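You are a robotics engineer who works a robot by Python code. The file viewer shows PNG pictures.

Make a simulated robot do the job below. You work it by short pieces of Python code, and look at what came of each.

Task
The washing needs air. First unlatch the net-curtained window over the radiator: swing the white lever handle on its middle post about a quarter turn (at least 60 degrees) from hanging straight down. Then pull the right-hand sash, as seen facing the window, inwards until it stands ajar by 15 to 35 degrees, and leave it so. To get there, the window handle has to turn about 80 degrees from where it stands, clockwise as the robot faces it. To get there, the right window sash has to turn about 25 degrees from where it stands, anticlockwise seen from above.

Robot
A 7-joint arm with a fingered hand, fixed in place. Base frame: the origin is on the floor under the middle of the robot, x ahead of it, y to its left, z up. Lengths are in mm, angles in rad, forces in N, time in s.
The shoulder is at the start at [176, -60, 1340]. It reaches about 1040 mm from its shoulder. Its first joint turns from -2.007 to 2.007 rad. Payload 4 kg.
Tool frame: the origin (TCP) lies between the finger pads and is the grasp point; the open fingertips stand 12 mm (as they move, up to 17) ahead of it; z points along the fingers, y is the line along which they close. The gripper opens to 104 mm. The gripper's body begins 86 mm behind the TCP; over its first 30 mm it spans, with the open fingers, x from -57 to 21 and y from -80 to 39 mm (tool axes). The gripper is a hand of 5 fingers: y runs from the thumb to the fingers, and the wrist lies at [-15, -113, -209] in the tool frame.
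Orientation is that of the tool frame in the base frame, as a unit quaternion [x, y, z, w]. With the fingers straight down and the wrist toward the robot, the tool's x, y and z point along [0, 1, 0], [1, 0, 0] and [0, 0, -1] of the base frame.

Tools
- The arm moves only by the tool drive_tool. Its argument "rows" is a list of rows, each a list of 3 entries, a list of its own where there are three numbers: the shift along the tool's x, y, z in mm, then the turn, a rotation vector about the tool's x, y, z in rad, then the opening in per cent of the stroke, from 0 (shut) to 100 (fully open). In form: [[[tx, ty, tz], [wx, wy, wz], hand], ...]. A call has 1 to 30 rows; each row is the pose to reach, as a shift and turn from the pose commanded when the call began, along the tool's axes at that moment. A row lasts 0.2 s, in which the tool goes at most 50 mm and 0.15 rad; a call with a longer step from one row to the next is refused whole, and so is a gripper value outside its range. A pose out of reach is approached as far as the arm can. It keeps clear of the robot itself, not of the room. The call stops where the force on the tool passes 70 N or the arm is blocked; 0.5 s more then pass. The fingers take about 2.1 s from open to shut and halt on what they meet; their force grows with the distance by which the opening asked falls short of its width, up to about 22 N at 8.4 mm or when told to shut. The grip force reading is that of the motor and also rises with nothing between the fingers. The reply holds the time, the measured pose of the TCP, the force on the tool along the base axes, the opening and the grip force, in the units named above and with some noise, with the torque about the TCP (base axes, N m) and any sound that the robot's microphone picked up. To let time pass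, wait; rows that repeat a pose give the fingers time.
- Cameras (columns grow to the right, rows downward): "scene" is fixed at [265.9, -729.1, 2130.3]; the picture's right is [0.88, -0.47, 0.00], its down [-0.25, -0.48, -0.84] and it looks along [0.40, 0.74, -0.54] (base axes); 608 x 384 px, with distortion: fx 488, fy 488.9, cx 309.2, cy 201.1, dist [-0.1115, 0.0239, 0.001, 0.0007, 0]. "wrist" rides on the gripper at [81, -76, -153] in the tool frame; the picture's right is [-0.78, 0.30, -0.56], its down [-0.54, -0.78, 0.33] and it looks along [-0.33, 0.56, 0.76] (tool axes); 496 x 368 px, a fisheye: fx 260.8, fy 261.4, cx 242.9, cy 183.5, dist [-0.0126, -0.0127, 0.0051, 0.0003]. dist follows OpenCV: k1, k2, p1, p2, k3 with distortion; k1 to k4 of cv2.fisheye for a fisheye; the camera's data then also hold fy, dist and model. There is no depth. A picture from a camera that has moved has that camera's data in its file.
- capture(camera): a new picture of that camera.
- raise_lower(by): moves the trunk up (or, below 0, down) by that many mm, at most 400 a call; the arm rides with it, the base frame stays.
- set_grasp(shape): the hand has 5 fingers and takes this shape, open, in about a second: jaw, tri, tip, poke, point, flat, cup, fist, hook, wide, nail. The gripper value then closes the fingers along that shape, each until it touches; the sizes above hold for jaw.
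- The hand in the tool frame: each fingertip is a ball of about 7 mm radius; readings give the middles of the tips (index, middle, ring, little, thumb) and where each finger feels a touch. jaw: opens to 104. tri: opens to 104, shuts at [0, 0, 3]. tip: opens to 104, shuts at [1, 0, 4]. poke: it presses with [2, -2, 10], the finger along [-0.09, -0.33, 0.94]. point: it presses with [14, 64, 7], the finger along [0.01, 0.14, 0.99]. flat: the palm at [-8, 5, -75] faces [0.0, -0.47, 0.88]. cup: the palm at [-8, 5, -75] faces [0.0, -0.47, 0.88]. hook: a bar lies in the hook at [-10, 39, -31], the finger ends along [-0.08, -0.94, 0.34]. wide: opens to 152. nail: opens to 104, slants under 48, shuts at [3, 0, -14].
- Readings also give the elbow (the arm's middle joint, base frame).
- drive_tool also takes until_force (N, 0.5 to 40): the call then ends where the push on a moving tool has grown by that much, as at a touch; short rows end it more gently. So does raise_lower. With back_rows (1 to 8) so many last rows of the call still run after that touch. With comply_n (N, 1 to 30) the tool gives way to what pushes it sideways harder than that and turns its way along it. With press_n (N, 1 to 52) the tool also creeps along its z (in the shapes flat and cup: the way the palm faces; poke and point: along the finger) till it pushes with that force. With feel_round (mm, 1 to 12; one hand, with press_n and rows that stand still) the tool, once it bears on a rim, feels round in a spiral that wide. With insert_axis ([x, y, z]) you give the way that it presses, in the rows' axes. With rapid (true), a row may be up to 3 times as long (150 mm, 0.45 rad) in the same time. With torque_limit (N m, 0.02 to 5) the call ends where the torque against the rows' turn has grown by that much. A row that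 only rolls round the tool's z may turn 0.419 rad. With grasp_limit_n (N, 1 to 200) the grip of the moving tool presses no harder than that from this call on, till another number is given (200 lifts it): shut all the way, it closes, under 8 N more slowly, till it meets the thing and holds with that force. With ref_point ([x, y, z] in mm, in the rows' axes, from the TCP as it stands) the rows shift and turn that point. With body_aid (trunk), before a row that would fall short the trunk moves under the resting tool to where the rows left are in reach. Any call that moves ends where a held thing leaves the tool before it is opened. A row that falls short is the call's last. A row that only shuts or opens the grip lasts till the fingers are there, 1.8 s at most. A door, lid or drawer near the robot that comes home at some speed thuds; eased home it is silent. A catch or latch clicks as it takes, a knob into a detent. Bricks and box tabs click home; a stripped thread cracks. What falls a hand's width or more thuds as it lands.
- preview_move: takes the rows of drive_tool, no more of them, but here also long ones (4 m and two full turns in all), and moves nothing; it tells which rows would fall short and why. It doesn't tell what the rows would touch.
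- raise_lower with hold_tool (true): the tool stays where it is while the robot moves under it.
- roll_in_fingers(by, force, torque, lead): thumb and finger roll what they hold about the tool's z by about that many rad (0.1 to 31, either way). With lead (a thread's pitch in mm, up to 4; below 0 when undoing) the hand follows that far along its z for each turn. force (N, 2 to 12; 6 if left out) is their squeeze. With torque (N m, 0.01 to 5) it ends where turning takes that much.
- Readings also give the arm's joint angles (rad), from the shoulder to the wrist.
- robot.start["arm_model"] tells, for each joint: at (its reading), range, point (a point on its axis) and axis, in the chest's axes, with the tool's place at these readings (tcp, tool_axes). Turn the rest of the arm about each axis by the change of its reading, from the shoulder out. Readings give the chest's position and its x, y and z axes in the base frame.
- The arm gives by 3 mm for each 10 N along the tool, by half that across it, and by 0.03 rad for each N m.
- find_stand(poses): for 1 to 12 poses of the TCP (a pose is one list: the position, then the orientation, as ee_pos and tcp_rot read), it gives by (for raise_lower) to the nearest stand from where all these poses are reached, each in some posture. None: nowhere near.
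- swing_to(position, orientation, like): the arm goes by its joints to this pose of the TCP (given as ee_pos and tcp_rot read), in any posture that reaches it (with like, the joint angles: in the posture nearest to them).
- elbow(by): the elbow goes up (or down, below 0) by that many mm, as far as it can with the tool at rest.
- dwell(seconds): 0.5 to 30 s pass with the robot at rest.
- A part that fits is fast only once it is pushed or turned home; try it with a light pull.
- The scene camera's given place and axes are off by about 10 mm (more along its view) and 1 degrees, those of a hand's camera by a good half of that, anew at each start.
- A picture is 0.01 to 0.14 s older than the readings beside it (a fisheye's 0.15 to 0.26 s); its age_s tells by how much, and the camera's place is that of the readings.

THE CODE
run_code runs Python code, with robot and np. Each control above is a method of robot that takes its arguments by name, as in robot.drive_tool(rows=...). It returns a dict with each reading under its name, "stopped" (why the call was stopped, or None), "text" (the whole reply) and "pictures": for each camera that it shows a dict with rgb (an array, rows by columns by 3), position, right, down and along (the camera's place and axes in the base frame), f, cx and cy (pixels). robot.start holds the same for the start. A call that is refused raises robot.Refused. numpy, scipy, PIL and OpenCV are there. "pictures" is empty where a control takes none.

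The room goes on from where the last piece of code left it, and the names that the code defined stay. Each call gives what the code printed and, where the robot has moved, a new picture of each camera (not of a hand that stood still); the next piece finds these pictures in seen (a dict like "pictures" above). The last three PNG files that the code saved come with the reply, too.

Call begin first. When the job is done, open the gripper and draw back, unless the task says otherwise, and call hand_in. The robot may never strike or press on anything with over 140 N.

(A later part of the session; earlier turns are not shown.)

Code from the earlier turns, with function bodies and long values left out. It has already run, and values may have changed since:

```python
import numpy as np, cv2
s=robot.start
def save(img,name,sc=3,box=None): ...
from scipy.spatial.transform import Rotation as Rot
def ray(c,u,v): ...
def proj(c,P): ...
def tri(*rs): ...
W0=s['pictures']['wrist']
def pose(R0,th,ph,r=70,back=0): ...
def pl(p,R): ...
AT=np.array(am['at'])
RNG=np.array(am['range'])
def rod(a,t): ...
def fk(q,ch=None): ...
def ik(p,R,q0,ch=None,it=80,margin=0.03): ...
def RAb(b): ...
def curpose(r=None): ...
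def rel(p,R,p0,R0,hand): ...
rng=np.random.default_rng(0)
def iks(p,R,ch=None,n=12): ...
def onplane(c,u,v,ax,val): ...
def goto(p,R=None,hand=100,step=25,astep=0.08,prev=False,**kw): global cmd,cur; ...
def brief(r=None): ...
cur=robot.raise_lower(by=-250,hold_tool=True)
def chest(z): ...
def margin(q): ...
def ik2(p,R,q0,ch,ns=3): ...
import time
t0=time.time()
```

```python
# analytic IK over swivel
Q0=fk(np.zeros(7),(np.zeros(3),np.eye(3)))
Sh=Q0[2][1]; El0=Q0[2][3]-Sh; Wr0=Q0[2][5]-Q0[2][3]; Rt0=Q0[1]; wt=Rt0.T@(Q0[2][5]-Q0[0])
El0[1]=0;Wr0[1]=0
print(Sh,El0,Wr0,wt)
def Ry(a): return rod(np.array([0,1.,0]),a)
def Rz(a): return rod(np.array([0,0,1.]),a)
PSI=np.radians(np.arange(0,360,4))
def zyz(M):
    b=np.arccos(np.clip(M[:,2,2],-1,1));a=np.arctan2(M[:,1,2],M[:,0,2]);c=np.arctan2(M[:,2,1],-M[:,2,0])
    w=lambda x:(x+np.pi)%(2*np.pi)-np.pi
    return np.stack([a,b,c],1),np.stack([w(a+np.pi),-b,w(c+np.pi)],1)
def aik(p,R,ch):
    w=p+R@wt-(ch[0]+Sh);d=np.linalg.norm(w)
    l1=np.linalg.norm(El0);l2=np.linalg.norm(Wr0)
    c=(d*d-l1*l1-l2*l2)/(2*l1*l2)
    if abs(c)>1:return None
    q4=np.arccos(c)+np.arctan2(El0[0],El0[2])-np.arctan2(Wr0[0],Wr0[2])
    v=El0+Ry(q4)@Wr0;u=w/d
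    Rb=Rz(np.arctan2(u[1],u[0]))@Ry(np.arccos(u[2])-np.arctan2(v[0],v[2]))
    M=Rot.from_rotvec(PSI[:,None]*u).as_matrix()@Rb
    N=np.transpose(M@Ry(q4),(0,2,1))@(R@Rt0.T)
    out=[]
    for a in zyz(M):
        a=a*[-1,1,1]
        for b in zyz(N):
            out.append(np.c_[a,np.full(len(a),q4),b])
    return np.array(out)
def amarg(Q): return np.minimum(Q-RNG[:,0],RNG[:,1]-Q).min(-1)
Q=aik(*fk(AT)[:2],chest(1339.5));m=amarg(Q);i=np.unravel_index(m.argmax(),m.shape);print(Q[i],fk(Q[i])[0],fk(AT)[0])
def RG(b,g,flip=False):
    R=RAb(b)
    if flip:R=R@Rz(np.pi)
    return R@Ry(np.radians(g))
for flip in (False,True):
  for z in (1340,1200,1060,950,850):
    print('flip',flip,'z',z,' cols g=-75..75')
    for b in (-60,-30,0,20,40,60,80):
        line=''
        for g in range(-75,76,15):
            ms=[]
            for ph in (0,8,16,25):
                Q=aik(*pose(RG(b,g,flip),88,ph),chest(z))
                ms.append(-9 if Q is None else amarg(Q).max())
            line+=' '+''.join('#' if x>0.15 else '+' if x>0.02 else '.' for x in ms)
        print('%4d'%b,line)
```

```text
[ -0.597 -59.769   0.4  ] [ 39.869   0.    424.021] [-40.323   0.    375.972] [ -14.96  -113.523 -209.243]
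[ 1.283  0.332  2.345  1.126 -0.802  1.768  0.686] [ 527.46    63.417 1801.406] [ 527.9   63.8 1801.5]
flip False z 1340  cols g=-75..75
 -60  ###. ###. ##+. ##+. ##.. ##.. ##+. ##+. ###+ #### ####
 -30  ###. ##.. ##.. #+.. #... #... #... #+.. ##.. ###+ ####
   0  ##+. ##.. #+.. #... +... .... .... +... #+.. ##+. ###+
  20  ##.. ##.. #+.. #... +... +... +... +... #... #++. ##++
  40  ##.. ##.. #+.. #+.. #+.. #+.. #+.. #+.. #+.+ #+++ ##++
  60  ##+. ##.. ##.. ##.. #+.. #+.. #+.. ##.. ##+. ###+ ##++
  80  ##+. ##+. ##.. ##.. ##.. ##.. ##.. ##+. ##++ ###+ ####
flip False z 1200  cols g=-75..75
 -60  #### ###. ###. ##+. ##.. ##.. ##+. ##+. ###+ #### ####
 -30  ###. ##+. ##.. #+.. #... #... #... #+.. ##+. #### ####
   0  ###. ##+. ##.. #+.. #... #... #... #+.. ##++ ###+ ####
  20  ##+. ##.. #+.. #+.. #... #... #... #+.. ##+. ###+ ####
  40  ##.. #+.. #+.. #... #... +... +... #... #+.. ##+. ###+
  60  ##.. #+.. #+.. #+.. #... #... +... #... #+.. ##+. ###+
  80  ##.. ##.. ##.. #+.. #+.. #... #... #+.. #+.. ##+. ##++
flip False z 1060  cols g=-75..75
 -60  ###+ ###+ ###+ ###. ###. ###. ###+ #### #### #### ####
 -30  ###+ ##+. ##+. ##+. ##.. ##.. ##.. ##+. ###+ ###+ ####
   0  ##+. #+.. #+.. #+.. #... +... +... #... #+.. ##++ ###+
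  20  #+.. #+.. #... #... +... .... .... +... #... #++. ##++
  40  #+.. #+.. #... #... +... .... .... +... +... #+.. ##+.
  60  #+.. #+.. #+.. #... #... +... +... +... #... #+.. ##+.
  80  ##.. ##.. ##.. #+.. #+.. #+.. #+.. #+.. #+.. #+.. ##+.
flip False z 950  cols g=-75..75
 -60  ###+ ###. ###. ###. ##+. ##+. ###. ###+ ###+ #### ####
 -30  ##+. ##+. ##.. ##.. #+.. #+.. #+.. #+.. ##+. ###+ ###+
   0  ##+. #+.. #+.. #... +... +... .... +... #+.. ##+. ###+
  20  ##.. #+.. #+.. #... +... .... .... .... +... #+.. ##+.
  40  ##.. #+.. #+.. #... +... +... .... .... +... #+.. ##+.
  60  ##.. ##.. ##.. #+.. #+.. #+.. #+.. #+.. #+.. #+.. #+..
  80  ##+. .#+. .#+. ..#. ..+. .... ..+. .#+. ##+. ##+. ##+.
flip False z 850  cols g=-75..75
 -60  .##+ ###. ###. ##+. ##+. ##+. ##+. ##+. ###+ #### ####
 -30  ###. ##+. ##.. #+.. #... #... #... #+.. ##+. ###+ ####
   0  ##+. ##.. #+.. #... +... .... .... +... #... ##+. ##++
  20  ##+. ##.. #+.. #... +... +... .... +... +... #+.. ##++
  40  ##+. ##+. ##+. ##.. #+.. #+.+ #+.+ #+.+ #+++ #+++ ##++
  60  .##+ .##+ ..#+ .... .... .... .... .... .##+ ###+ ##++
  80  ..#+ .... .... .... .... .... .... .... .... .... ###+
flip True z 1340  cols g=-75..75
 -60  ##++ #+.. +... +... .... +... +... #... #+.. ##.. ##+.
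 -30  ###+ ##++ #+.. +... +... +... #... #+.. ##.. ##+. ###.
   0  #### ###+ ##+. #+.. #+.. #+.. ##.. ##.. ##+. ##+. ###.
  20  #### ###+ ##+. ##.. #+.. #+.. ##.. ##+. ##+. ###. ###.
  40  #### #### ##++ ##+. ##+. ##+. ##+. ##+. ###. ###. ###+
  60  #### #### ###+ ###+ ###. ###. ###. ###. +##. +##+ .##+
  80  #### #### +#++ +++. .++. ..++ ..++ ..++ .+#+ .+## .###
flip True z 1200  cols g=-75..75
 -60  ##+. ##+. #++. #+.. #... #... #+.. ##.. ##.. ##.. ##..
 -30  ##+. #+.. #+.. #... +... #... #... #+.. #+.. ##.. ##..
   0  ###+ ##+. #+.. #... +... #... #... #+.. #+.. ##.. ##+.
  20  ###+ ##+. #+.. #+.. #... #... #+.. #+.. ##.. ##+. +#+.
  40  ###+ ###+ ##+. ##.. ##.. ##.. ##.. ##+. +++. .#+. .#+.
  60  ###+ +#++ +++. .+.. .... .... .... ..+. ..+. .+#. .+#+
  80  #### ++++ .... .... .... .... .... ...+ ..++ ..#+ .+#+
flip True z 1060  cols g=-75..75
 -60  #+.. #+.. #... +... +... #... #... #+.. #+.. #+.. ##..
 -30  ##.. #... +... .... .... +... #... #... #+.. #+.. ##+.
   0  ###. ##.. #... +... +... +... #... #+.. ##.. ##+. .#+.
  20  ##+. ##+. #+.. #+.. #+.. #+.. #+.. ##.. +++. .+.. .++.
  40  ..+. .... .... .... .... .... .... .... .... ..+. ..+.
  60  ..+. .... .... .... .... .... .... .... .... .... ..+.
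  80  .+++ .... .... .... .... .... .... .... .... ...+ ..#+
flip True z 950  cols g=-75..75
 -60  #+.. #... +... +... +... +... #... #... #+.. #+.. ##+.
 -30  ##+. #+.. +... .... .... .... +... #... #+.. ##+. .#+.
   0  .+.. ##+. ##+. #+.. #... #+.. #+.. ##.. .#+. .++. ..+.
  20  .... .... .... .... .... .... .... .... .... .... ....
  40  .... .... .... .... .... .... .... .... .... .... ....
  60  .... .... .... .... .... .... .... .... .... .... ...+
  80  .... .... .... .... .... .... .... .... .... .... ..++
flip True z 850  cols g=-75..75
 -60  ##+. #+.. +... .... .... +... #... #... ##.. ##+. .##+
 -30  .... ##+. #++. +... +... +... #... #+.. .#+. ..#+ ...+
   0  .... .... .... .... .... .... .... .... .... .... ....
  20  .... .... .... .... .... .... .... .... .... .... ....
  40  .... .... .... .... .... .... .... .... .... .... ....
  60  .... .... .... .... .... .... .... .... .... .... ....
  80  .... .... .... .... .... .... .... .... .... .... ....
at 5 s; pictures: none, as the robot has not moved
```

```python
def dp(path,ch,maxstep=0.35,q0=None):
    prevQ=None
    for P in path:
        Q=aik(*P,ch)
        if Q is None:return -9,None
        Q=Q.reshape(-1,7);m=amarg(Q);k=m>-0.05;Q=Q[k];m=m[k]
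        if len(Q)==0:return -9,None
        if prevQ is None:
            sc=m;hist=[(Q,None)]
        else:
            D=np.abs(Q[:,None]-prevQ[None]).max(2)
            C=np.where(D<maxstep,np.minimum(sc[None,:],m[:,None])-0.01*D,-9)
            j=C.argmax(1);sc=C.max(1);hist.append((Q,j))
        prevQ=Q
    i=sc.argmax();best=sc[i];qs=[]
    for Q,j in hist[::-1]:
        qs.append(Q[i])
        if j is not None:i=j[i]
    return best,np.array(qs[::-1])
t0=time.time()
for z in (1370,1300,1220,1140,1060):
    print('z',z)
    for b in (-45,-30,-15,0,15,30):
        line=''
        for g in (40,50,60,70):
            R0=RG(b,g)
            path=[pose(R0,th,0,r=55) for th in range(0,86,12)]+[pose(R0,85,ph,r=55) for ph in range(0,27,2)]
            line+=' %6.2f/%6.2f'%(dp(path,chest(z))[0],dp(path[8:],chest(z))[0])
        print('%4d'%b,line)
print(time.time()-t0)
```

```text
z 1370
 -45   -0.05/ -0.05   0.04/  0.04   0.12/  0.12   0.19/  0.19
 -30   -9.00/ -9.00  -0.02/ -0.02   0.06/  0.06   0.14/  0.14
 -15   -9.00/ -9.00  -9.00/ -9.00   0.02/  0.02   0.10/  0.10
   0   -9.00/ -9.00  -9.00/ -9.00  -0.00/ -0.00   0.06/  0.06
  15   -9.00/ -9.00  -9.00/ -9.00  -0.00/ -0.00   0.05/  0.05
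  30   -9.00/ -9.00  -0.03/ -0.03   0.02/  0.02   0.05/  0.05
z 1300
 -45   -0.03/ -0.03   0.06/  0.06   0.15/  0.15   0.24/  0.24
 -30   -9.00/ -9.00   0.01/  0.01   0.10/  0.10   0.18/  0.18
 -15   -9.00/ -9.00  -0.01/ -0.01   0.07/  0.07   0.14/  0.14
   0   -9.00/ -9.00  -0.01/ -0.00   0.06/  0.06   0.12/  0.12
  15   -0.04/ -0.04   0.02/  0.02   0.08/  0.08   0.12/  0.12
  30   -0.03/ -0.03   0.06/  0.06   0.11/  0.11   0.14/  0.14
z 1220
 -45    0.02/  0.02   0.12/  0.12   0.22/  0.22   0.20/  0.32
 -30   -0.01/ -0.01   0.09/  0.09   0.18/  0.18   0.26/  0.26
 -15    0.00/  0.00   0.08/  0.08   0.16/  0.16   0.23/  0.23
   0    0.03/  0.03   0.11/  0.11   0.17/  0.17   0.22/  0.22
  15   -0.04/ -0.04   0.03/  0.03   0.10/  0.10   0.17/  0.17
  30   -9.00/ -9.00  -0.02/ -0.02   0.04/  0.04   0.12/  0.12
z 1140
 -45    0.13/  0.13   0.22/  0.23   0.17/  0.29  -0.01/  0.32
 -30    0.12/  0.12   0.17/  0.19   0.22/  0.22   0.19/  0.28
 -15    0.03/  0.07   0.09/  0.10   0.15/  0.15   0.21/  0.21
   0   -9.00/ -0.04   0.01/  0.01   0.08/  0.08   0.15/  0.15
  15   -9.00/ -9.00  -9.00/ -9.00   0.02/  0.02   0.10/  0.10
  30   -9.00/ -9.00  -9.00/ -9.00  -0.03/ -0.03   0.04/  0.04
z 1060
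 -45    0.13/  0.17   0.13/  0.19  -9.00/  0.20  -9.00/  0.24
 -30    0.03/  0.10   0.09/  0.13   0.14/  0.15  -9.00/  0.20
 -15   -9.00/  0.01   0.01/  0.06   0.07/  0.09   0.11/  0.14
   0   -9.00/ -9.00  -0.05/ -0.03   0.01/  0.02   0.08/  0.08
  15   -9.00/ -9.00  -9.00/ -9.00  -0.04/ -0.04   0.03/  0.03
  30   -9.00/ -9.00  -9.00/ -9.00  -9.00/ -9.00  -0.01/ -0.01
8.674001932144165
at 5 s; pictures: none, as the robot has not moved
```

```python
cur=robot.raise_lower(by=150,hold_tool=True);brief()
cmd=curpose()
R0=RG(0,60)
path=[pose(R0,0,0,r=55,back=100)]+[pose(R0,th,0,r=55) for th in range(0,86,12)]+[pose(R0,85,ph,r=55) for ph in range(0,27,2)]
sc,qs=dp(path,chest(1210));print(sc);print(qs)
print([fk(q,chest(1210))[2][3].round() for q in qs[::3]])
print(goto([570,-20,1540],R0,prev=True))
```

```text
{'stopped': None, 'time': 7.9, 'ee_pos': [528.9, 64.0, 1600.3], 'tcp_rot': [0.708, 0.706, 0.0, -0.001], 'ft_force': [0.7, 0.3, -0.1], 'moment': [-0.02, 0.0, 0.01], 'width': 103.8, 'finger_force': 0.0, 'joint angles': [-0.304, -0.311, 0.096, 1.484, -0.215, 1.368, 0.384], 'elbow': [110.0, -84.2, 1626.7], 'chest position': [199.6, -0.1, 1211.3]}
0.1452433899095134
[[ 1.738  0.729  2.388  1.794 -0.216  1.127 -1.144]
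 [ 1.521  0.579  2.039  1.591 -0.109  1.105 -1.342]
 [ 1.545  0.644  2.038  1.655  0.038  0.981 -1.374]
 [ 1.554  0.715  2.032  1.728  0.195  0.852 -1.431]
 [ 1.549  0.792  2.024  1.807  0.376  0.724 -1.527]
 [ 1.5    0.921  2.041  1.888  0.494  0.572 -1.597]
 [ 1.439  1.055  2.06   1.968  0.685  0.42  -1.761]
 [ 1.334  1.242  2.113  2.044  0.916  0.241 -2.013]
 [ 1.106  1.565  2.287  2.114  1.069 -0.064 -2.307]
 [ 1.065  1.612  2.324  2.119  1.146 -0.116 -2.412]
 [ 1.1    1.61   2.336  2.156  1.257 -0.099 -2.475]
 [ 1.138  1.608  2.348  2.191  1.438 -0.079 -2.604]
 [ 1.258  1.518  2.287  2.223  1.414  0.075 -2.48 ]
 [ 1.342  1.47   2.268  2.252  1.38   0.171 -2.373]
 [ 1.391  1.467  2.283  2.279  1.29   0.209 -2.234]
 [ 1.442  1.464  2.297  2.303  1.228  0.255 -2.121]
 [ 1.497  1.461  2.31   2.324  1.184  0.307 -2.026]
 [ 1.554  1.459  2.321  2.342  1.155  0.365 -1.945]
 [ 1.613  1.456  2.331  2.357  1.135  0.429 -1.873]
 [ 1.674  1.454  2.339  2.368  1.122  0.499 -1.808]
 [ 1.737  1.452  2.345  2.376  1.113  0.573 -1.747]
 [ 1.756  1.495  2.378  2.38   1.045  0.592 -1.634]
 [ 1.774  1.536  2.409  2.381  0.983  0.616 -1.525]]
[array([ 184., -321., 1546.]), array([ 241., -323., 1542.]), array([ 283., -411., 1436.]), array([ 432., -417., 1221.]), array([ 359., -452., 1259.]), array([ 284., -471., 1282.]), array([ 212., -478., 1286.]), array([ 150., -478., 1272.])]
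would fall short: row 1, 2, 3, 4, 5, 6, 7, 8, 9, 10, 11, 12, 13, 14, 15, 16, 17, 18, 19, 20, 21 (row 1: joint 2 at its end (1 is at the shoulder); short by 4.0 mm and 0.052 rad; another posture of the arm reaches the last pose; with body_aid the robot looks for a place from which the rows are in reach)
fingertips at the last pose, as now bent (base frame): [[565.0, 38.0, 1536.0], [581.0, 39.0, 1543.0], [593.0, 39.0, 1555.0], [597.0, 37.0, 1579.0], [570.0, -79.0, 1540.0]]
at 8 s; pictures: scene, wrist
```

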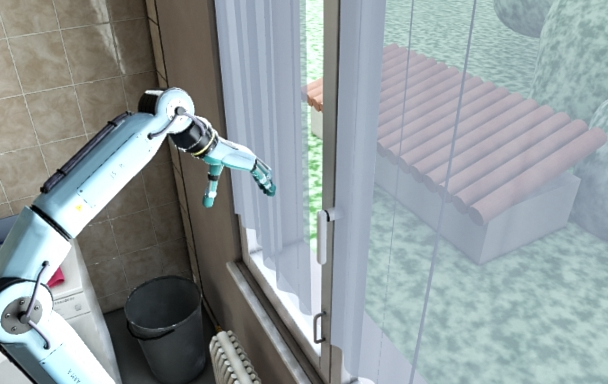

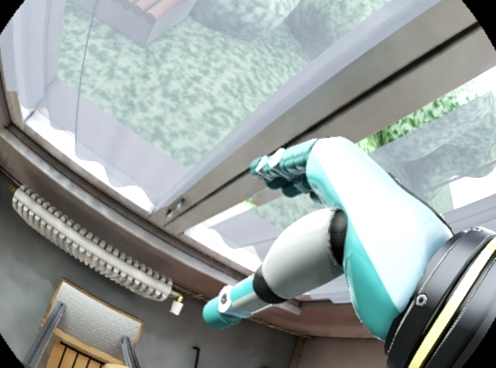

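```python
Rs=np.array([[0,1,0],[1,0,0],[0,0,-1]],float).T
Rv=Rz(np.radians(-75))@Rs
print(goto([540,0,1660],Rv,prev=True))
print(goto([520,-60,1660],Rv,prev=True))
```

```text
every row is in reach
fingertips at the last pose, as now bent (base frame): [[560.0, -54.0, 1658.0], [544.0, -60.0, 1657.0], [527.0, -64.0, 1661.0], [512.0, -66.0, 1680.0], [524.0, 57.0, 1659.0]]
every row is in reach
fingertips at the last pose, as now bent (base frame): [[540.0, -114.0, 1658.0], [524.0, -120.0, 1657.0], [507.0, -124.0, 1661.0], [492.0, -126.0, 1680.0], [504.0, -3.0, 1659.0]]
at 8 s; pictures: scene, wrist
```

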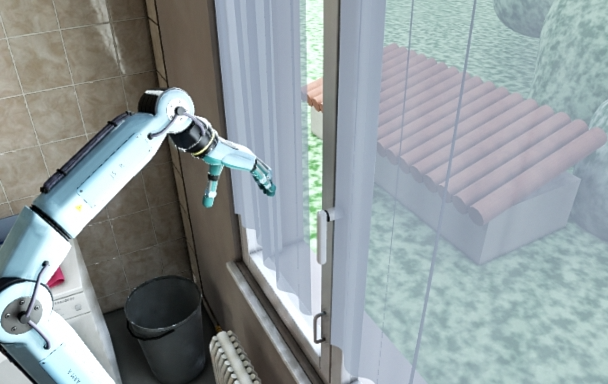

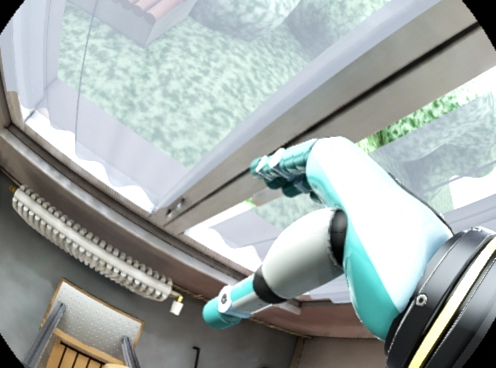

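```python
goto([520,-60,1660],Rv);brief()
W2=robot.capture(camera='wrist')['pictures']['wrist']
save(W2['rgb'],'b.png',3)
```

```text
{'stopped': None, 'time': 12.1, 'ee_pos': [518.8, -60.3, 1658.5], 'tcp_rot': [0.991, 0.132, 0.0, -0.002], 'ft_force': [0.7, -0.5, -0.7], 'moment': [0.01, 0.0, -0.01], 'width': 103.8, 'finger_force': 0.2, 'joint angles': [0.237, -0.124, 0.478, 1.126, -0.656, 2.011, 1.222], 'elbow': [186.4, -38.5, 1638.0], 'chest position': [199.7, -0.0, 1211.5]}
at 12 s; pictures: scene, wrist, b.png
```

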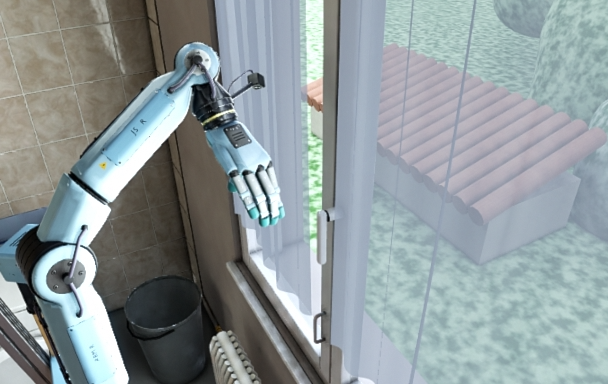

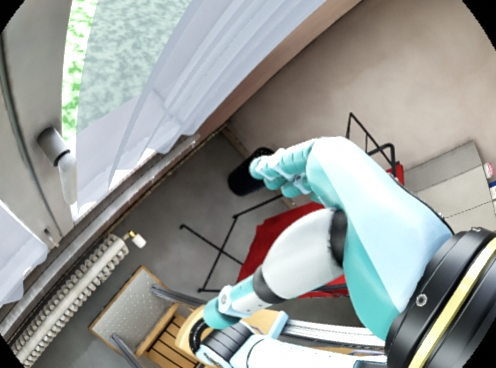

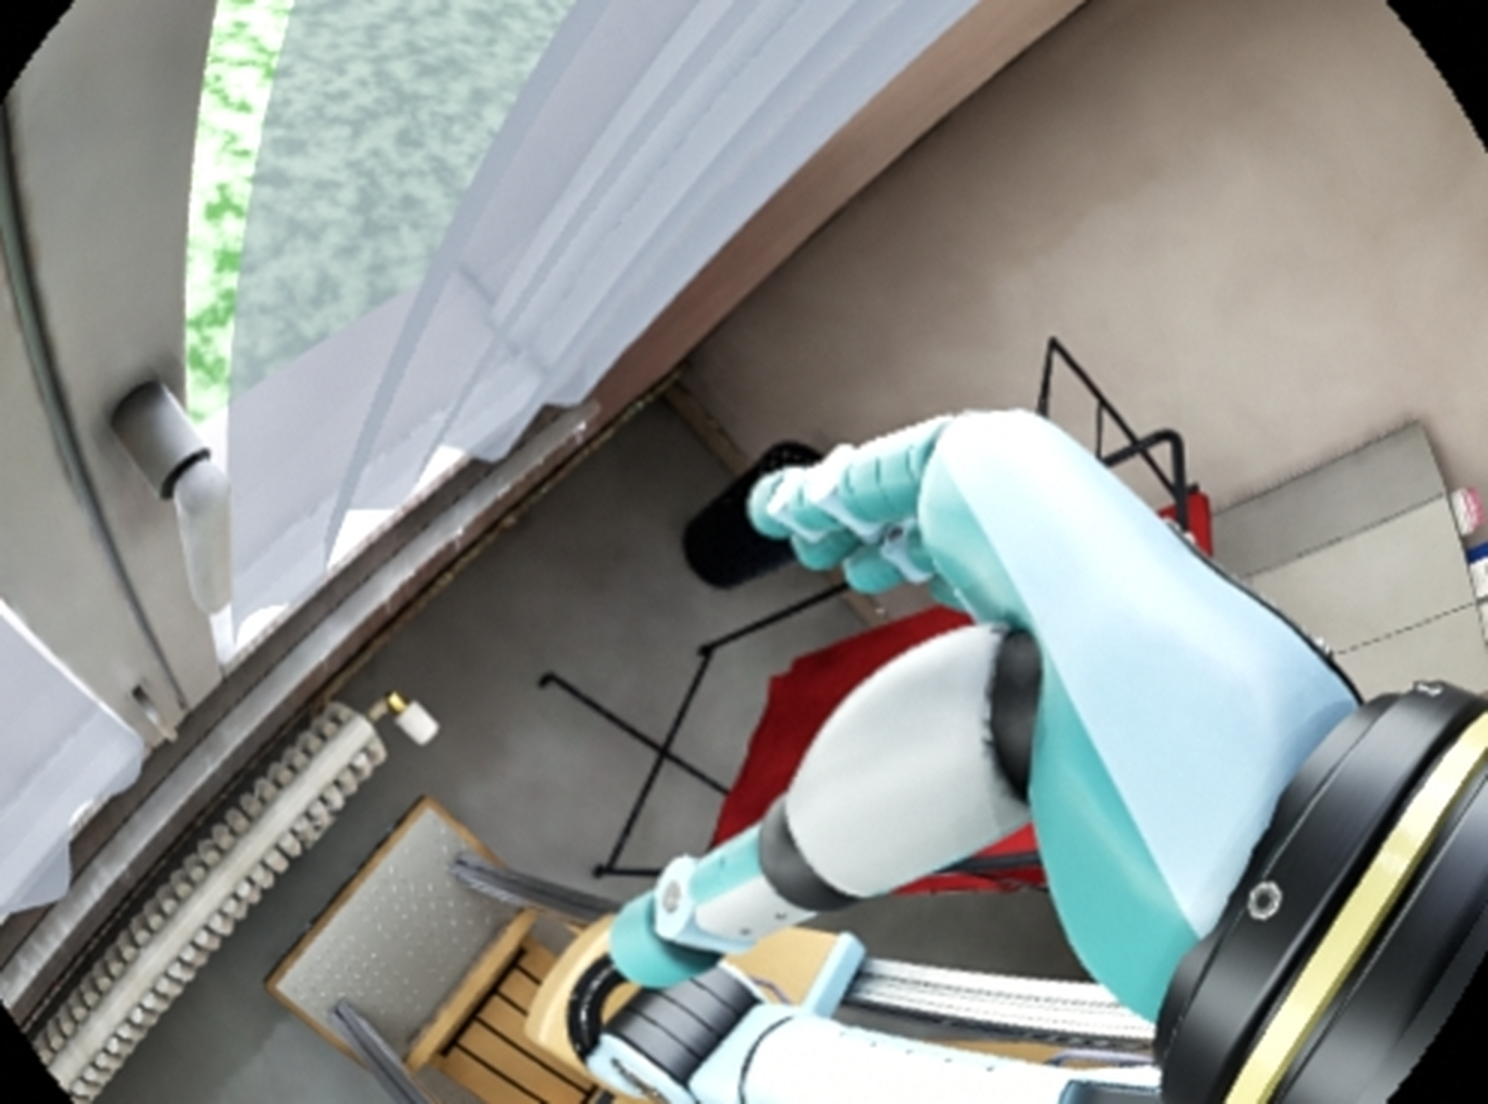

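```python
for u,v in ((545,682),(705,652),(603,872),(668,750),(675,385),(720,570)): print(onplane(W2,u/3,v/3,2,10))
for u,v in ((1053,342),(1175,437),(1200,495),(1040,885)):
    print(u,v,[onplane(W2,u/3,v/3,2,z).round() for z in (900,1100,1300,1500)])
Rv2=Rz(np.radians(-60))@Rs@rod(np.array([1.,0,0]),np.radians(-25))
print(Rv2)
print(goto([540,-330,1640],Rv2,prev=True))
```

```text
[ 315.331 -711.535   10.   ]
[   29.858 -1114.471    10.   ]
[-100.533 -442.152   10.   ]
[ -50.14  -814.458   10.   ]
[  637.535 -1731.001    10.   ]
[  143.329 -1352.898    10.   ]
1053 342 [array([  -20., -2201.,   900.]), array([  111., -1712.,  1100.]), array([  241., -1222.,  1300.]), array([ 372., -733., 1500.])]
1175 437 [array([ -722., -2693.,   900.]), array([ -438., -2096.,  1100.]), array([ -153., -1499.,  1300.]), array([ 131., -901., 1500.])]
1200 495 [array([ -938., -2585.,   900.]), array([ -607., -2011.,  1100.]), array([ -275., -1438.,  1300.]), array([  56., -864., 1500.])]
1040 885 [array([-551., -705.,  900.]), array([-304., -543., 1100.]), array([ -57., -381., 1300.]), array([ 189., -219., 1500.])]
[[ 0.866  0.453  0.211]
 [ 0.5   -0.785 -0.366]
 [ 0.     0.423 -0.906]]
every row is in reach
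fingertips at the last pose, as now bent (base frame): [[572.0, -374.0, 1663.0], [558.0, -383.0, 1663.0], [542.0, -390.0, 1666.0], [524.0, -389.0, 1683.0], [513.0, -285.0, 1615.0]]
at 12 s; pictures: scene, wrist
```

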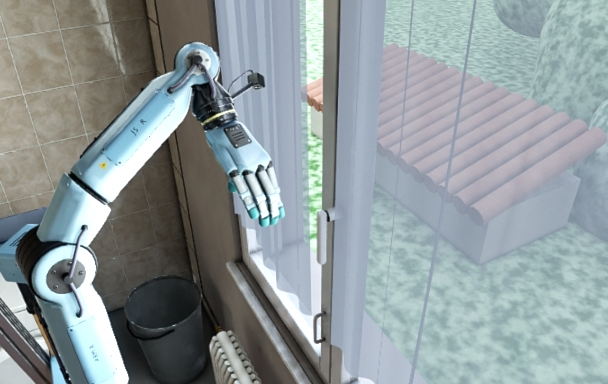

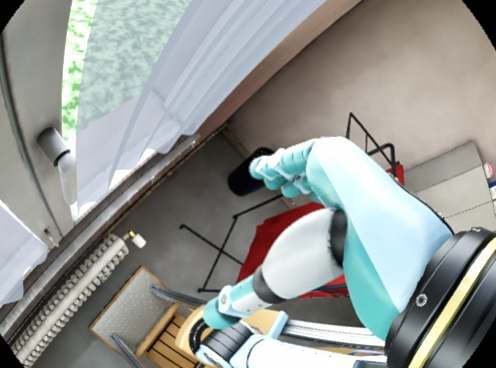

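```python
goto([540,-260,1640],Rv2);brief()
W3=robot.capture(camera='wrist')['pictures']['wrist']
save(W3['rgb'],'b.png',3)
```

```text
{'stopped': None, 'time': 15.1, 'ee_pos': [538.1, -217.2, 1645.1], 'tcp_rot': [0.958, 0.23, 0.044, 0.164], 'ft_force': [-0.3, -0.2, -0.6], 'moment': [-0.04, -0.02, 0.01], 'width': 103.8, 'finger_force': 0.0, 'joint angles': [0.047, -0.312, 0.012, 1.501, -0.829, 1.396, 0.977], 'elbow': [106.3, -55.7, 1628.8], 'chest position': [199.7, -0.2, 1210.8]}
at 15 s; pictures: scene, wrist, b.png
```

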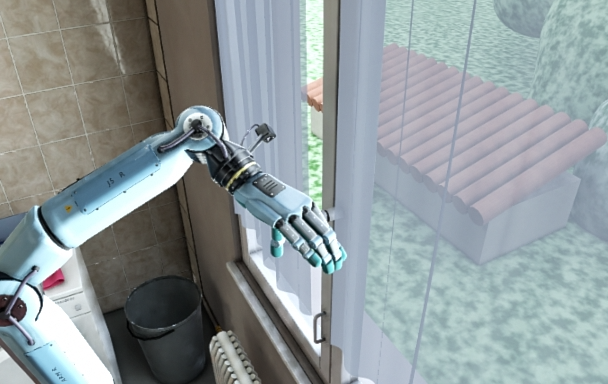

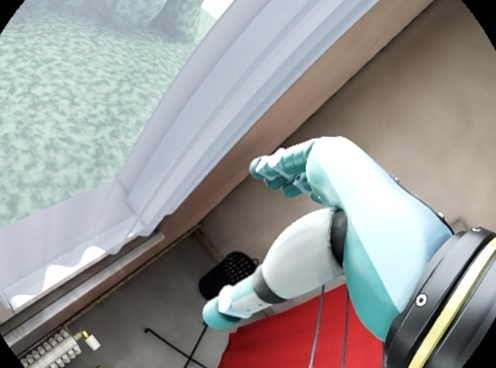

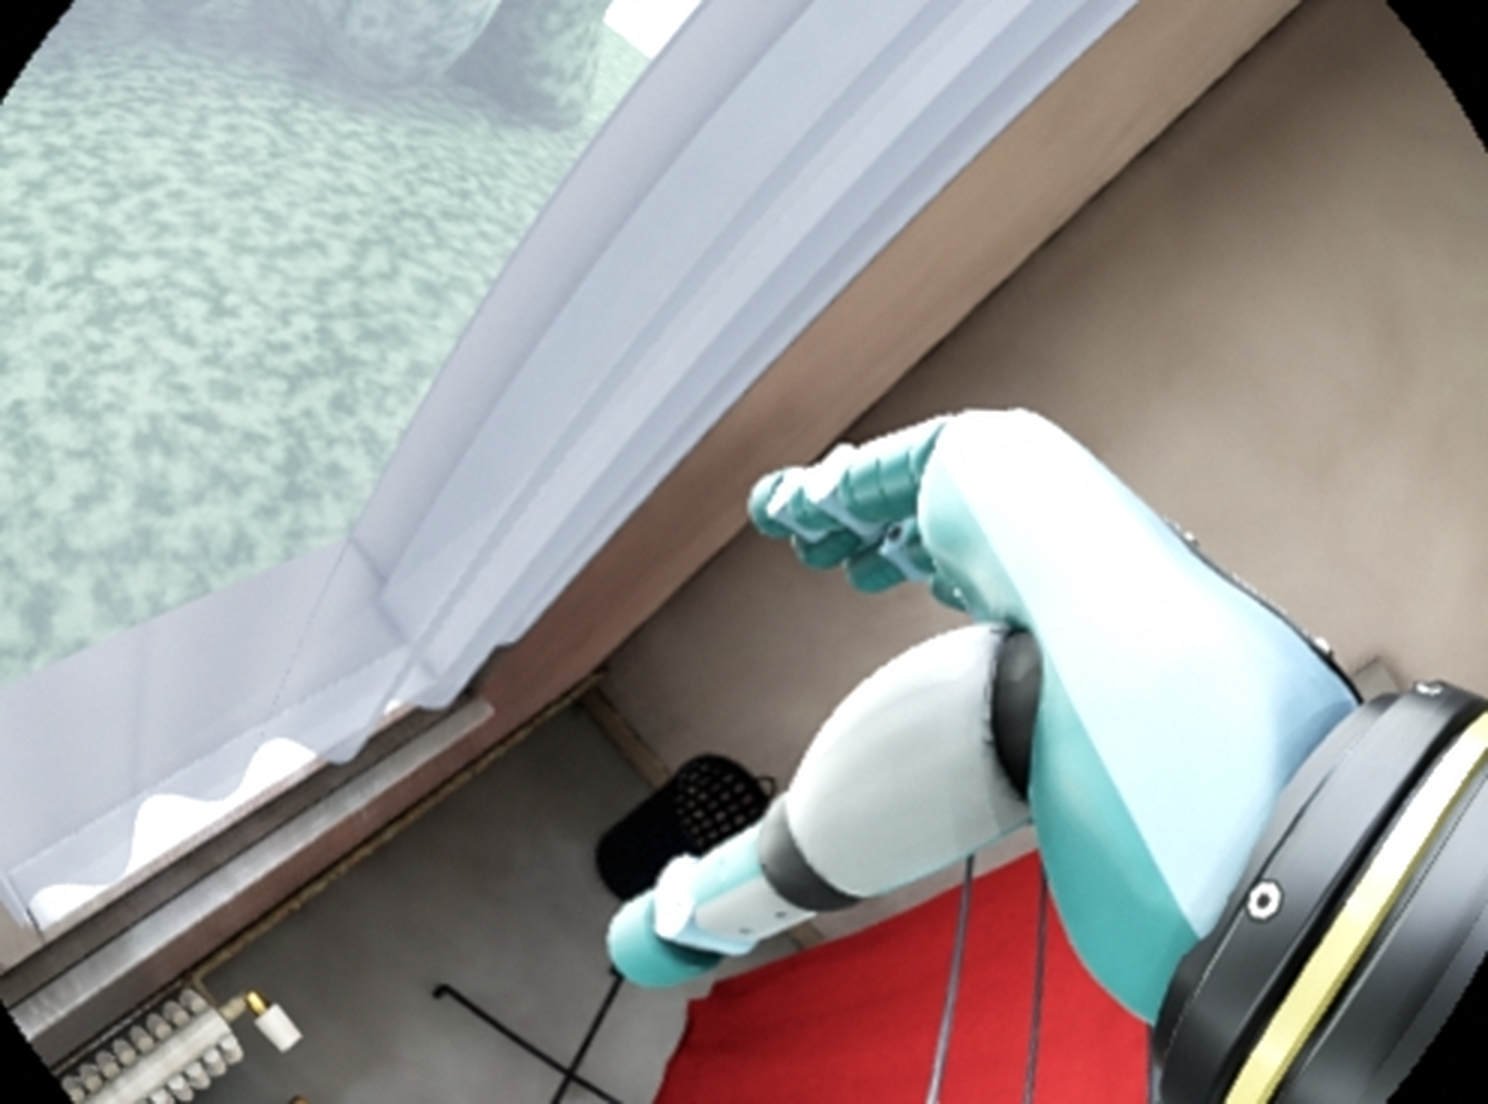

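```python
print(cur['text'])
cmd=curpose()
save(seen['scene']['rgb'],'a.png',5,(0,230,200,384))
S1=seen['scene']
def qfree(q,z=None): 
    return fk(q,(np.array(cur['chest position']),np.eye(3)))
# look for poses where the rack falls in the free part of the picture
for q in ([0.5,0.0,0.3,1.1,0.0,1.9,0.0],[0.9,-0.1,0.3,1.0,0.2,1.7,0.0],[1.0,-0.2,0.6,0.9,0.0,1.7,0.5]):
    p,R,pts,_=qfree(q);print(p,R.T,pts[5])
```

```text
time: 15.1
ee_pos: [538.1, -217.2, 1645.1]
tcp_rot: [0.958, 0.23, 0.044, 0.164]
ft_force: [-0.3, -0.2, -0.6]
moment: [-0.04, -0.02, 0.01]
width: 103.8
finger_force: 0.0
shape: jaw
fingertips: [[6.2, 58.2, 2.8], [-10.9, 58.7, 4.1], [-28.6, 58.9, -0.3], [-43.2, 56.8, -18.3], [-0.3, -58.4, 2.1]]
joint angles: [0.047, -0.312, 0.012, 1.501, -0.829, 1.396, 0.977]
elbow: [106.3, -55.7, 1628.8]
out of reach, approached as far as the arm can: row 8 (row 8: joint 2 at its end (1 is at the shoulder); short by 21.0 mm and 0.052 rad)
joints allow a turn about the tool's z of: [0.873, 0.0]
trunk travel left (down, up): [-747.0, 163.0]
chest position: [199.7, -0.2, 1210.8]
chest axes: [[1.0, 0.0, -0.0005], [0.0, 1.0, 0.0003], [0.0005, -0.0003, 1.0]]
[ 550.137 -115.814 1603.639] [[ 0.199  0.98  -0.   ]
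 [ 0.858 -0.174 -0.483]
 [-0.473  0.096 -0.876]] [ 548.676 -130.77  1841.69 ]
[ 534.2   -199.991 1684.857] [[ 0.456  0.881  0.127]
 [ 0.89  -0.445 -0.101]
 [-0.032  0.159 -0.987]] [ 433.137 -195.915 1900.875]
[ 534.418 -107.264 1741.032] [[ 0.695  0.687  0.211]
 [ 0.696 -0.717  0.042]
 [ 0.18   0.118 -0.977]] [ 407.324  -60.912 1937.485]
at 15 s; pictures: a.png
```

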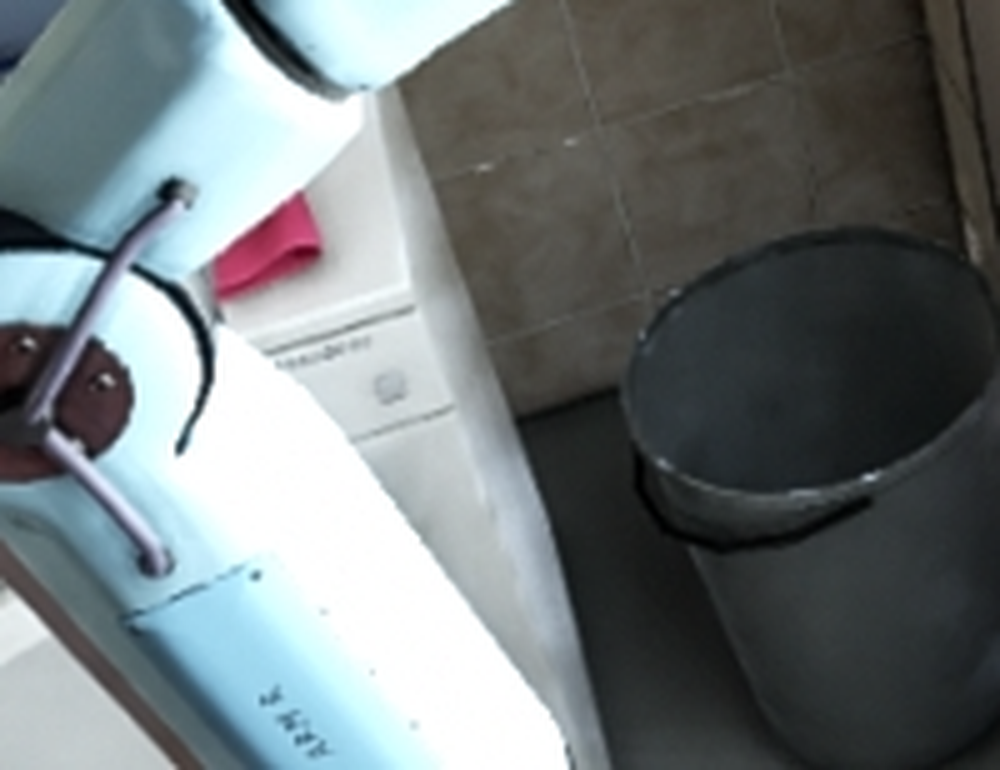

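```python
def wcam(p,R):
    c=dict(W0); Rw=Rot.from_quat(s['tcp_rot']).as_matrix(); pw=np.array(s['ee_pos'])
    M=R@Rw.T
    c['position']=p+M@(W0['position']-pw)
    for k in ('right','down','along'):c[k]=M@W0[k]
    return c
tg=np.array([[150,-400,1360],[-100,-442,1430],[280,-1070,1360],[30,-1114,1430],[400,-500,1300]])
qn=np.array(cur['joint angles']);res=[]
for i in range(20000):
    q=np.array([rng.uniform(0,1.8),rng.uniform(-0.25,0.3),rng.uniform(-0.3,1.0),rng.uniform(0.3,1.3),rng.uniform(-1,1.5),rng.uniform(0.8,1.9),rng.uniform(-1.5,1.5)])
    p,R,pts,_=qfree(q)
    if p[2]<1720 or p[0]>520 or pts[5][0]>520 or p[1]<-450:continue
    c=wcam(p,R);uv=proj(c,tg)
    m=np.minimum.reduce([uv[:,0]-15,uv[:,1]-15,350-uv[:,1],np.maximum(np.minimum(200-uv[:,0],1e3),np.maximum(130-uv[:,1],np.minimum(245-uv[:,0],250-uv[:,1]))),440-uv[:,0],270-np.hypot(uv[:,0]-243,uv[:,1]-183)]).min()
    res.append((m-8*np.linalg.norm(q-qn),m,q,p,uv))
res.sort(key=lambda r:-r[0])
for r in res[:4]:print(r[1],r[2],r[3],r[4].round().tolist())
```

```text
28.16284064275223 [ 1.526 -0.226  0.317  0.513 -0.33   1.871 -0.493] [ 235.74  -240.203 1848.313] [[77.0, 235.0], [149.0, 304.0], [182.0, 123.0], [217.0, 171.0], [57.0, 131.0]]
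24.378961947946095 [ 1.183 -0.18   0.965  0.976 -0.829  1.848 -0.644] [ 444.205 -204.371 1757.222] [[51.0, 221.0], [49.0, 309.0], [190.0, 203.0], [176.0, 256.0], [114.0, 129.0]]
17.133354710339802 [ 0.941 -0.206 -0.244  1.028 -0.612  1.645 -0.306] [ 166.527 -391.211 1732.463] [[61.0, 199.0], [161.0, 276.0], [214.0, 34.0], [256.0, 93.0], [32.0, 60.0]]
18.301769343878505 [ 0.467 -0.049  0.013  1.049 -0.978  1.786 -0.782] [ 387.032 -365.385 1733.478] [[38.0, 154.0], [37.0, 256.0], [227.0, 148.0], [203.0, 207.0], [129.0, 45.0]]
at 15 s; pictures: none, as the robot has not moved
```

```python
HP=np.array([[6,66,10],[-50,66,-12],[0,-68,9],[81,-76,-153],[105,-76,-153],[-58,74,-60],[24,74,-60],[-15,-113,-209]],float)
def chk(q1,q2,n=20):
    mx=[];
    for t in np.linspace(0,1,n):
        p,R,pts,_=qfree(q1+(q2-q1)*t)
        H=p+HP@R.T
        mx.append(np.r_[max(H[:,0].max(),pts[5][0]+55,pts[3][0]+70),H[:,2].min(),pts[3],p])
    return np.array(mx).round()
qt=res[1][2]
print(chk(qn,qt,8))
def swingq(q):
    global cur,cmd
    p,R,_,_=qfree(q)
    cur=robot.swing_to(position=list(map(float,p)),orientation=list(map(float,Rot.from_matrix(R).as_quat())),like=list(map(float,q)))
    cmd=curpose();brief()
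if chk(qn,qt)[:,0].max()<665:
    swingq(qt)
    W4=robot.capture(camera='wrist')['pictures']['wrist'];save(W4['rgb'],'b.png',3)
```

```text
[[ 579. 1614.  107.  -55. 1627.  536. -217. 1646.]
 [ 576. 1635.  117.  -37. 1629.  518. -213. 1667.]
 [ 573. 1656.  130.  -21. 1630.  502. -208. 1685.]
 [ 571. 1679.  145.   -9. 1631.  488. -204. 1702.]
 [ 567. 1702.  162.   -1. 1631.  476. -201. 1717.]
 [ 561. 1719.  178.    3. 1632.  465. -200. 1731.]
 [ 552. 1723.  194.    4. 1632.  454. -201. 1744.]
 [ 540. 1726.  209.    2. 1632.  444. -204. 1757.]]
{'stopped': None, 'time': 18.5, 'ee_pos': [443.9, -203.5, 1757.3], 'tcp_rot': [0.691, 0.497, -0.509, 0.123], 'ft_force': [-0.2, 0.0, 0.6], 'moment': [0.01, -0.02, -0.04], 'width': 103.8, 'finger_force': 0.1, 'joint angles': [1.131, -0.175, 0.937, 0.981, -0.846, 1.855, -0.637], 'elbow': [207.8, -1.5, 1631.7], 'chest position': [199.7, -0.1, 1211.4]}
at 18 s; pictures: scene, wrist, b.png
```

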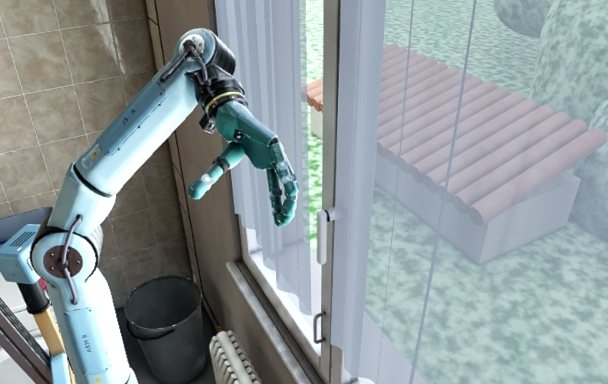

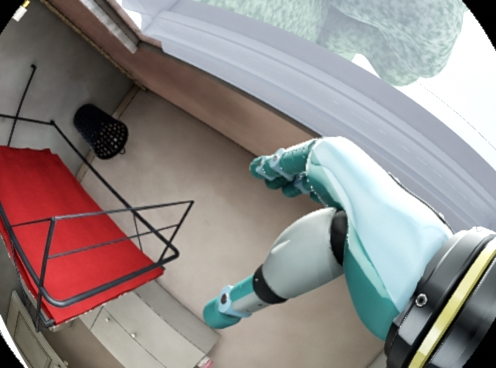

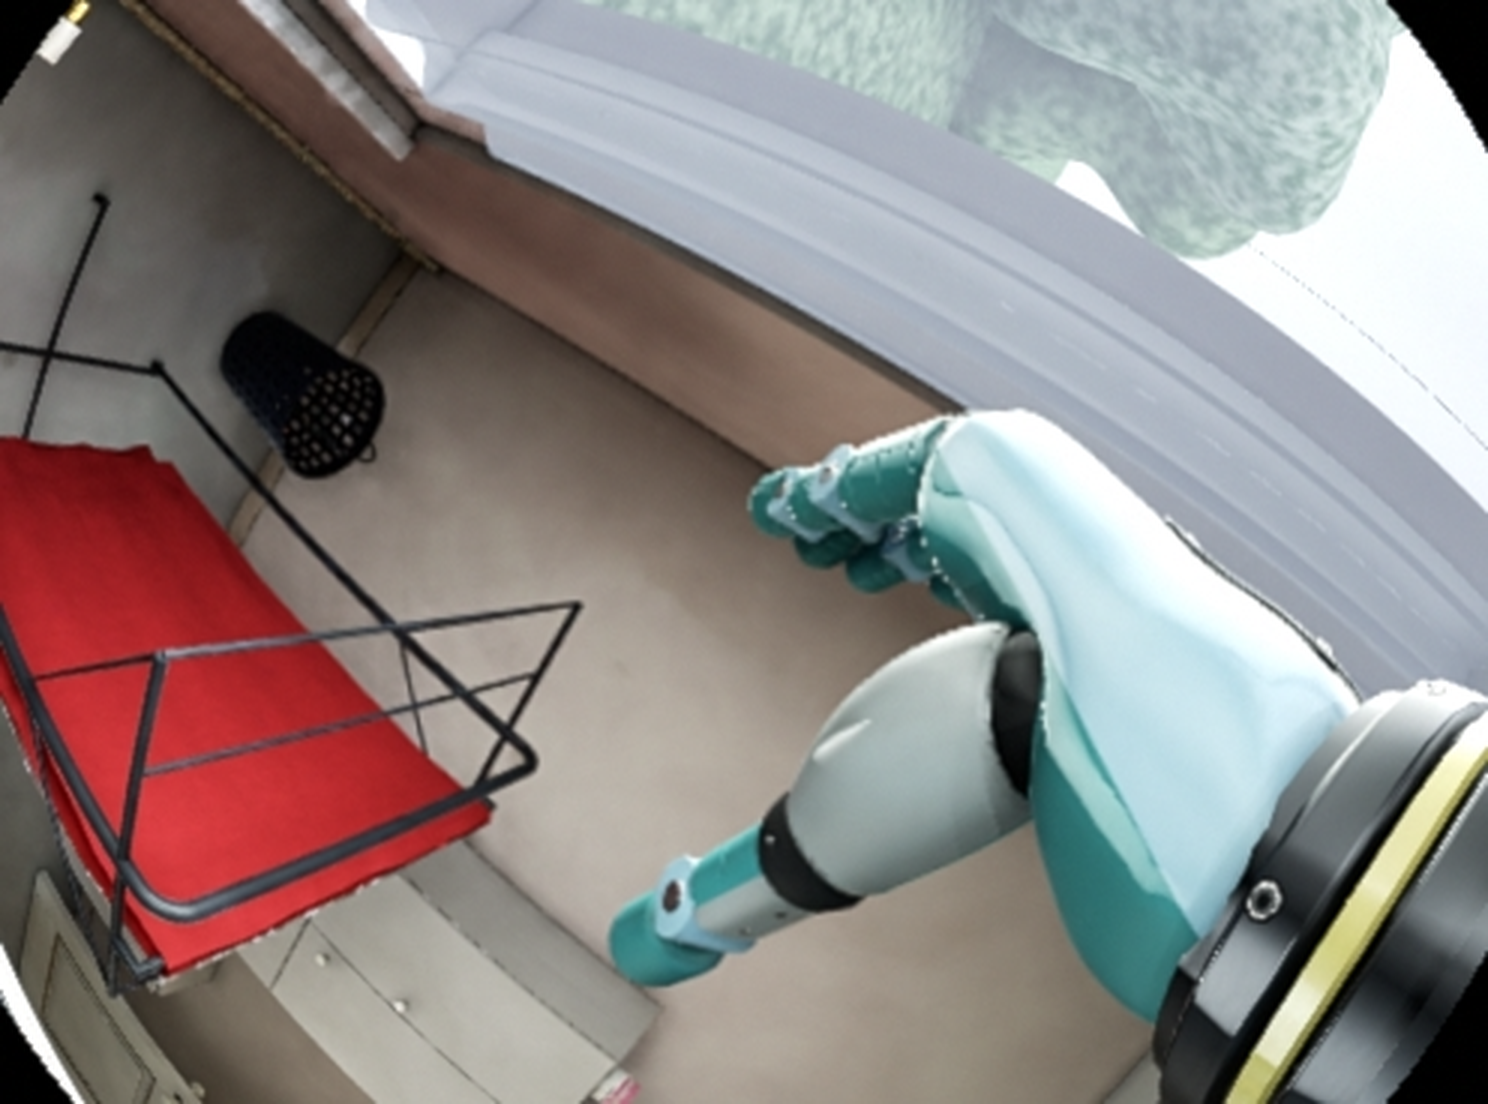

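```python
print(tri(ray(W4,580/3,605/3),ray(W2,1053/3,342/3)),tri(ray(W4,533/3,762/3),ray(W2,1177/3,437/3)))
print(W4['position'])
p,R=cmd
for d in ([60,-160,-60],[40,-140,-40],[0,-150,0]):
    print(d,goto(p+d,R,prev=True).split('\n')[0], proj(wcam(p+d,R),[150,-400,1360]))
```

```text
(array([ 320.54 , -923.703, 1426.362]), [4.1, 4.1]) (array([ 129.713, -900.668, 1503.382]), [0.6, 0.6])
[ 468.4  -17.3 1785.2]
[60, -160, -60] every row is in reach [[ -3.228 258.912]]
[40, -140, -40] every row is in reach [[  3.328 244.221]]
[0, -150, 0] every row is in reach [[ -1.825 214.786]]
at 18 s; pictures: scene, wrist
```

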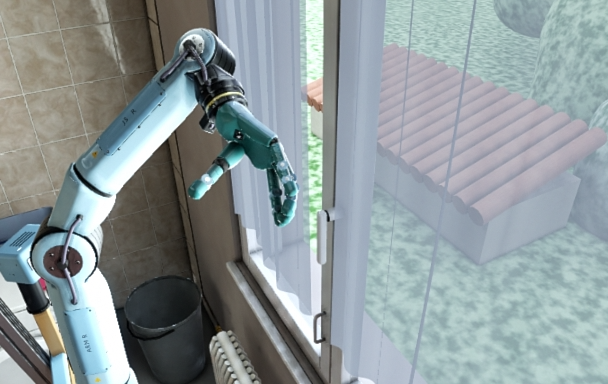

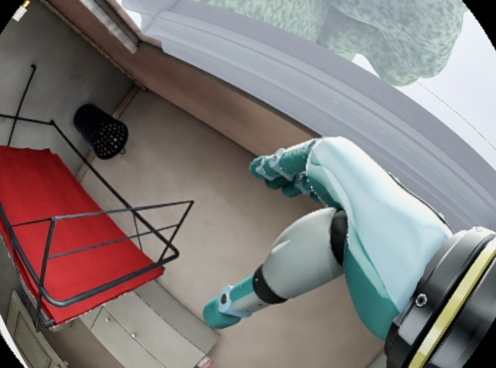

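```python
print(onplane(W4,160/3,657/3,2,1426),onplane(W4,160/3,657/3,2,1380))
qt=res[0][2];qn=np.array(cur['joint angles'])
print(chk(qn,qt,6))
swingq(qt)
W5=robot.capture(camera='wrist')['pictures']['wrist'];save(W5['rgb'],'b.png',3);print(W5['position'])
```

```text
[ 204.72  -348.255 1426.   ] [ 170.952 -390.638 1380.   ]
[[ 539. 1726.  207.   -0. 1633.  443. -203. 1758.]
 [ 502. 1747.  208.   -2. 1634.  404. -231. 1773.]
 [ 458. 1771.  209.   -3. 1634.  361. -249. 1791.]
 [ 410. 1796.  209.   -3. 1634.  317. -257. 1809.]
 [ 375. 1815.  209.   -3. 1634.  275. -254. 1829.]
 [ 347. 1827.  209.   -2. 1634.  236. -240. 1849.]]
{'stopped': None, 'time': 20.3, 'ee_pos': [235.2, -239.4, 1849.6], 'tcp_rot': [0.933, 0.195, -0.252, 0.167], 'ft_force': [-0.4, 1.1, -0.1], 'moment': [0.01, 0.01, 0.03], 'width': 103.8, 'finger_force': 0.1, 'joint angles': [1.433, -0.216, 0.312, 0.506, -0.408, 1.881, -0.471], 'elbow': [204.6, -5.6, 1634.6], 'chest position': [199.7, -0.1, 1210.9]}
[ 328.5  -87.2 1914. ]
at 20 s; pictures: scene, wrist, b.png
```

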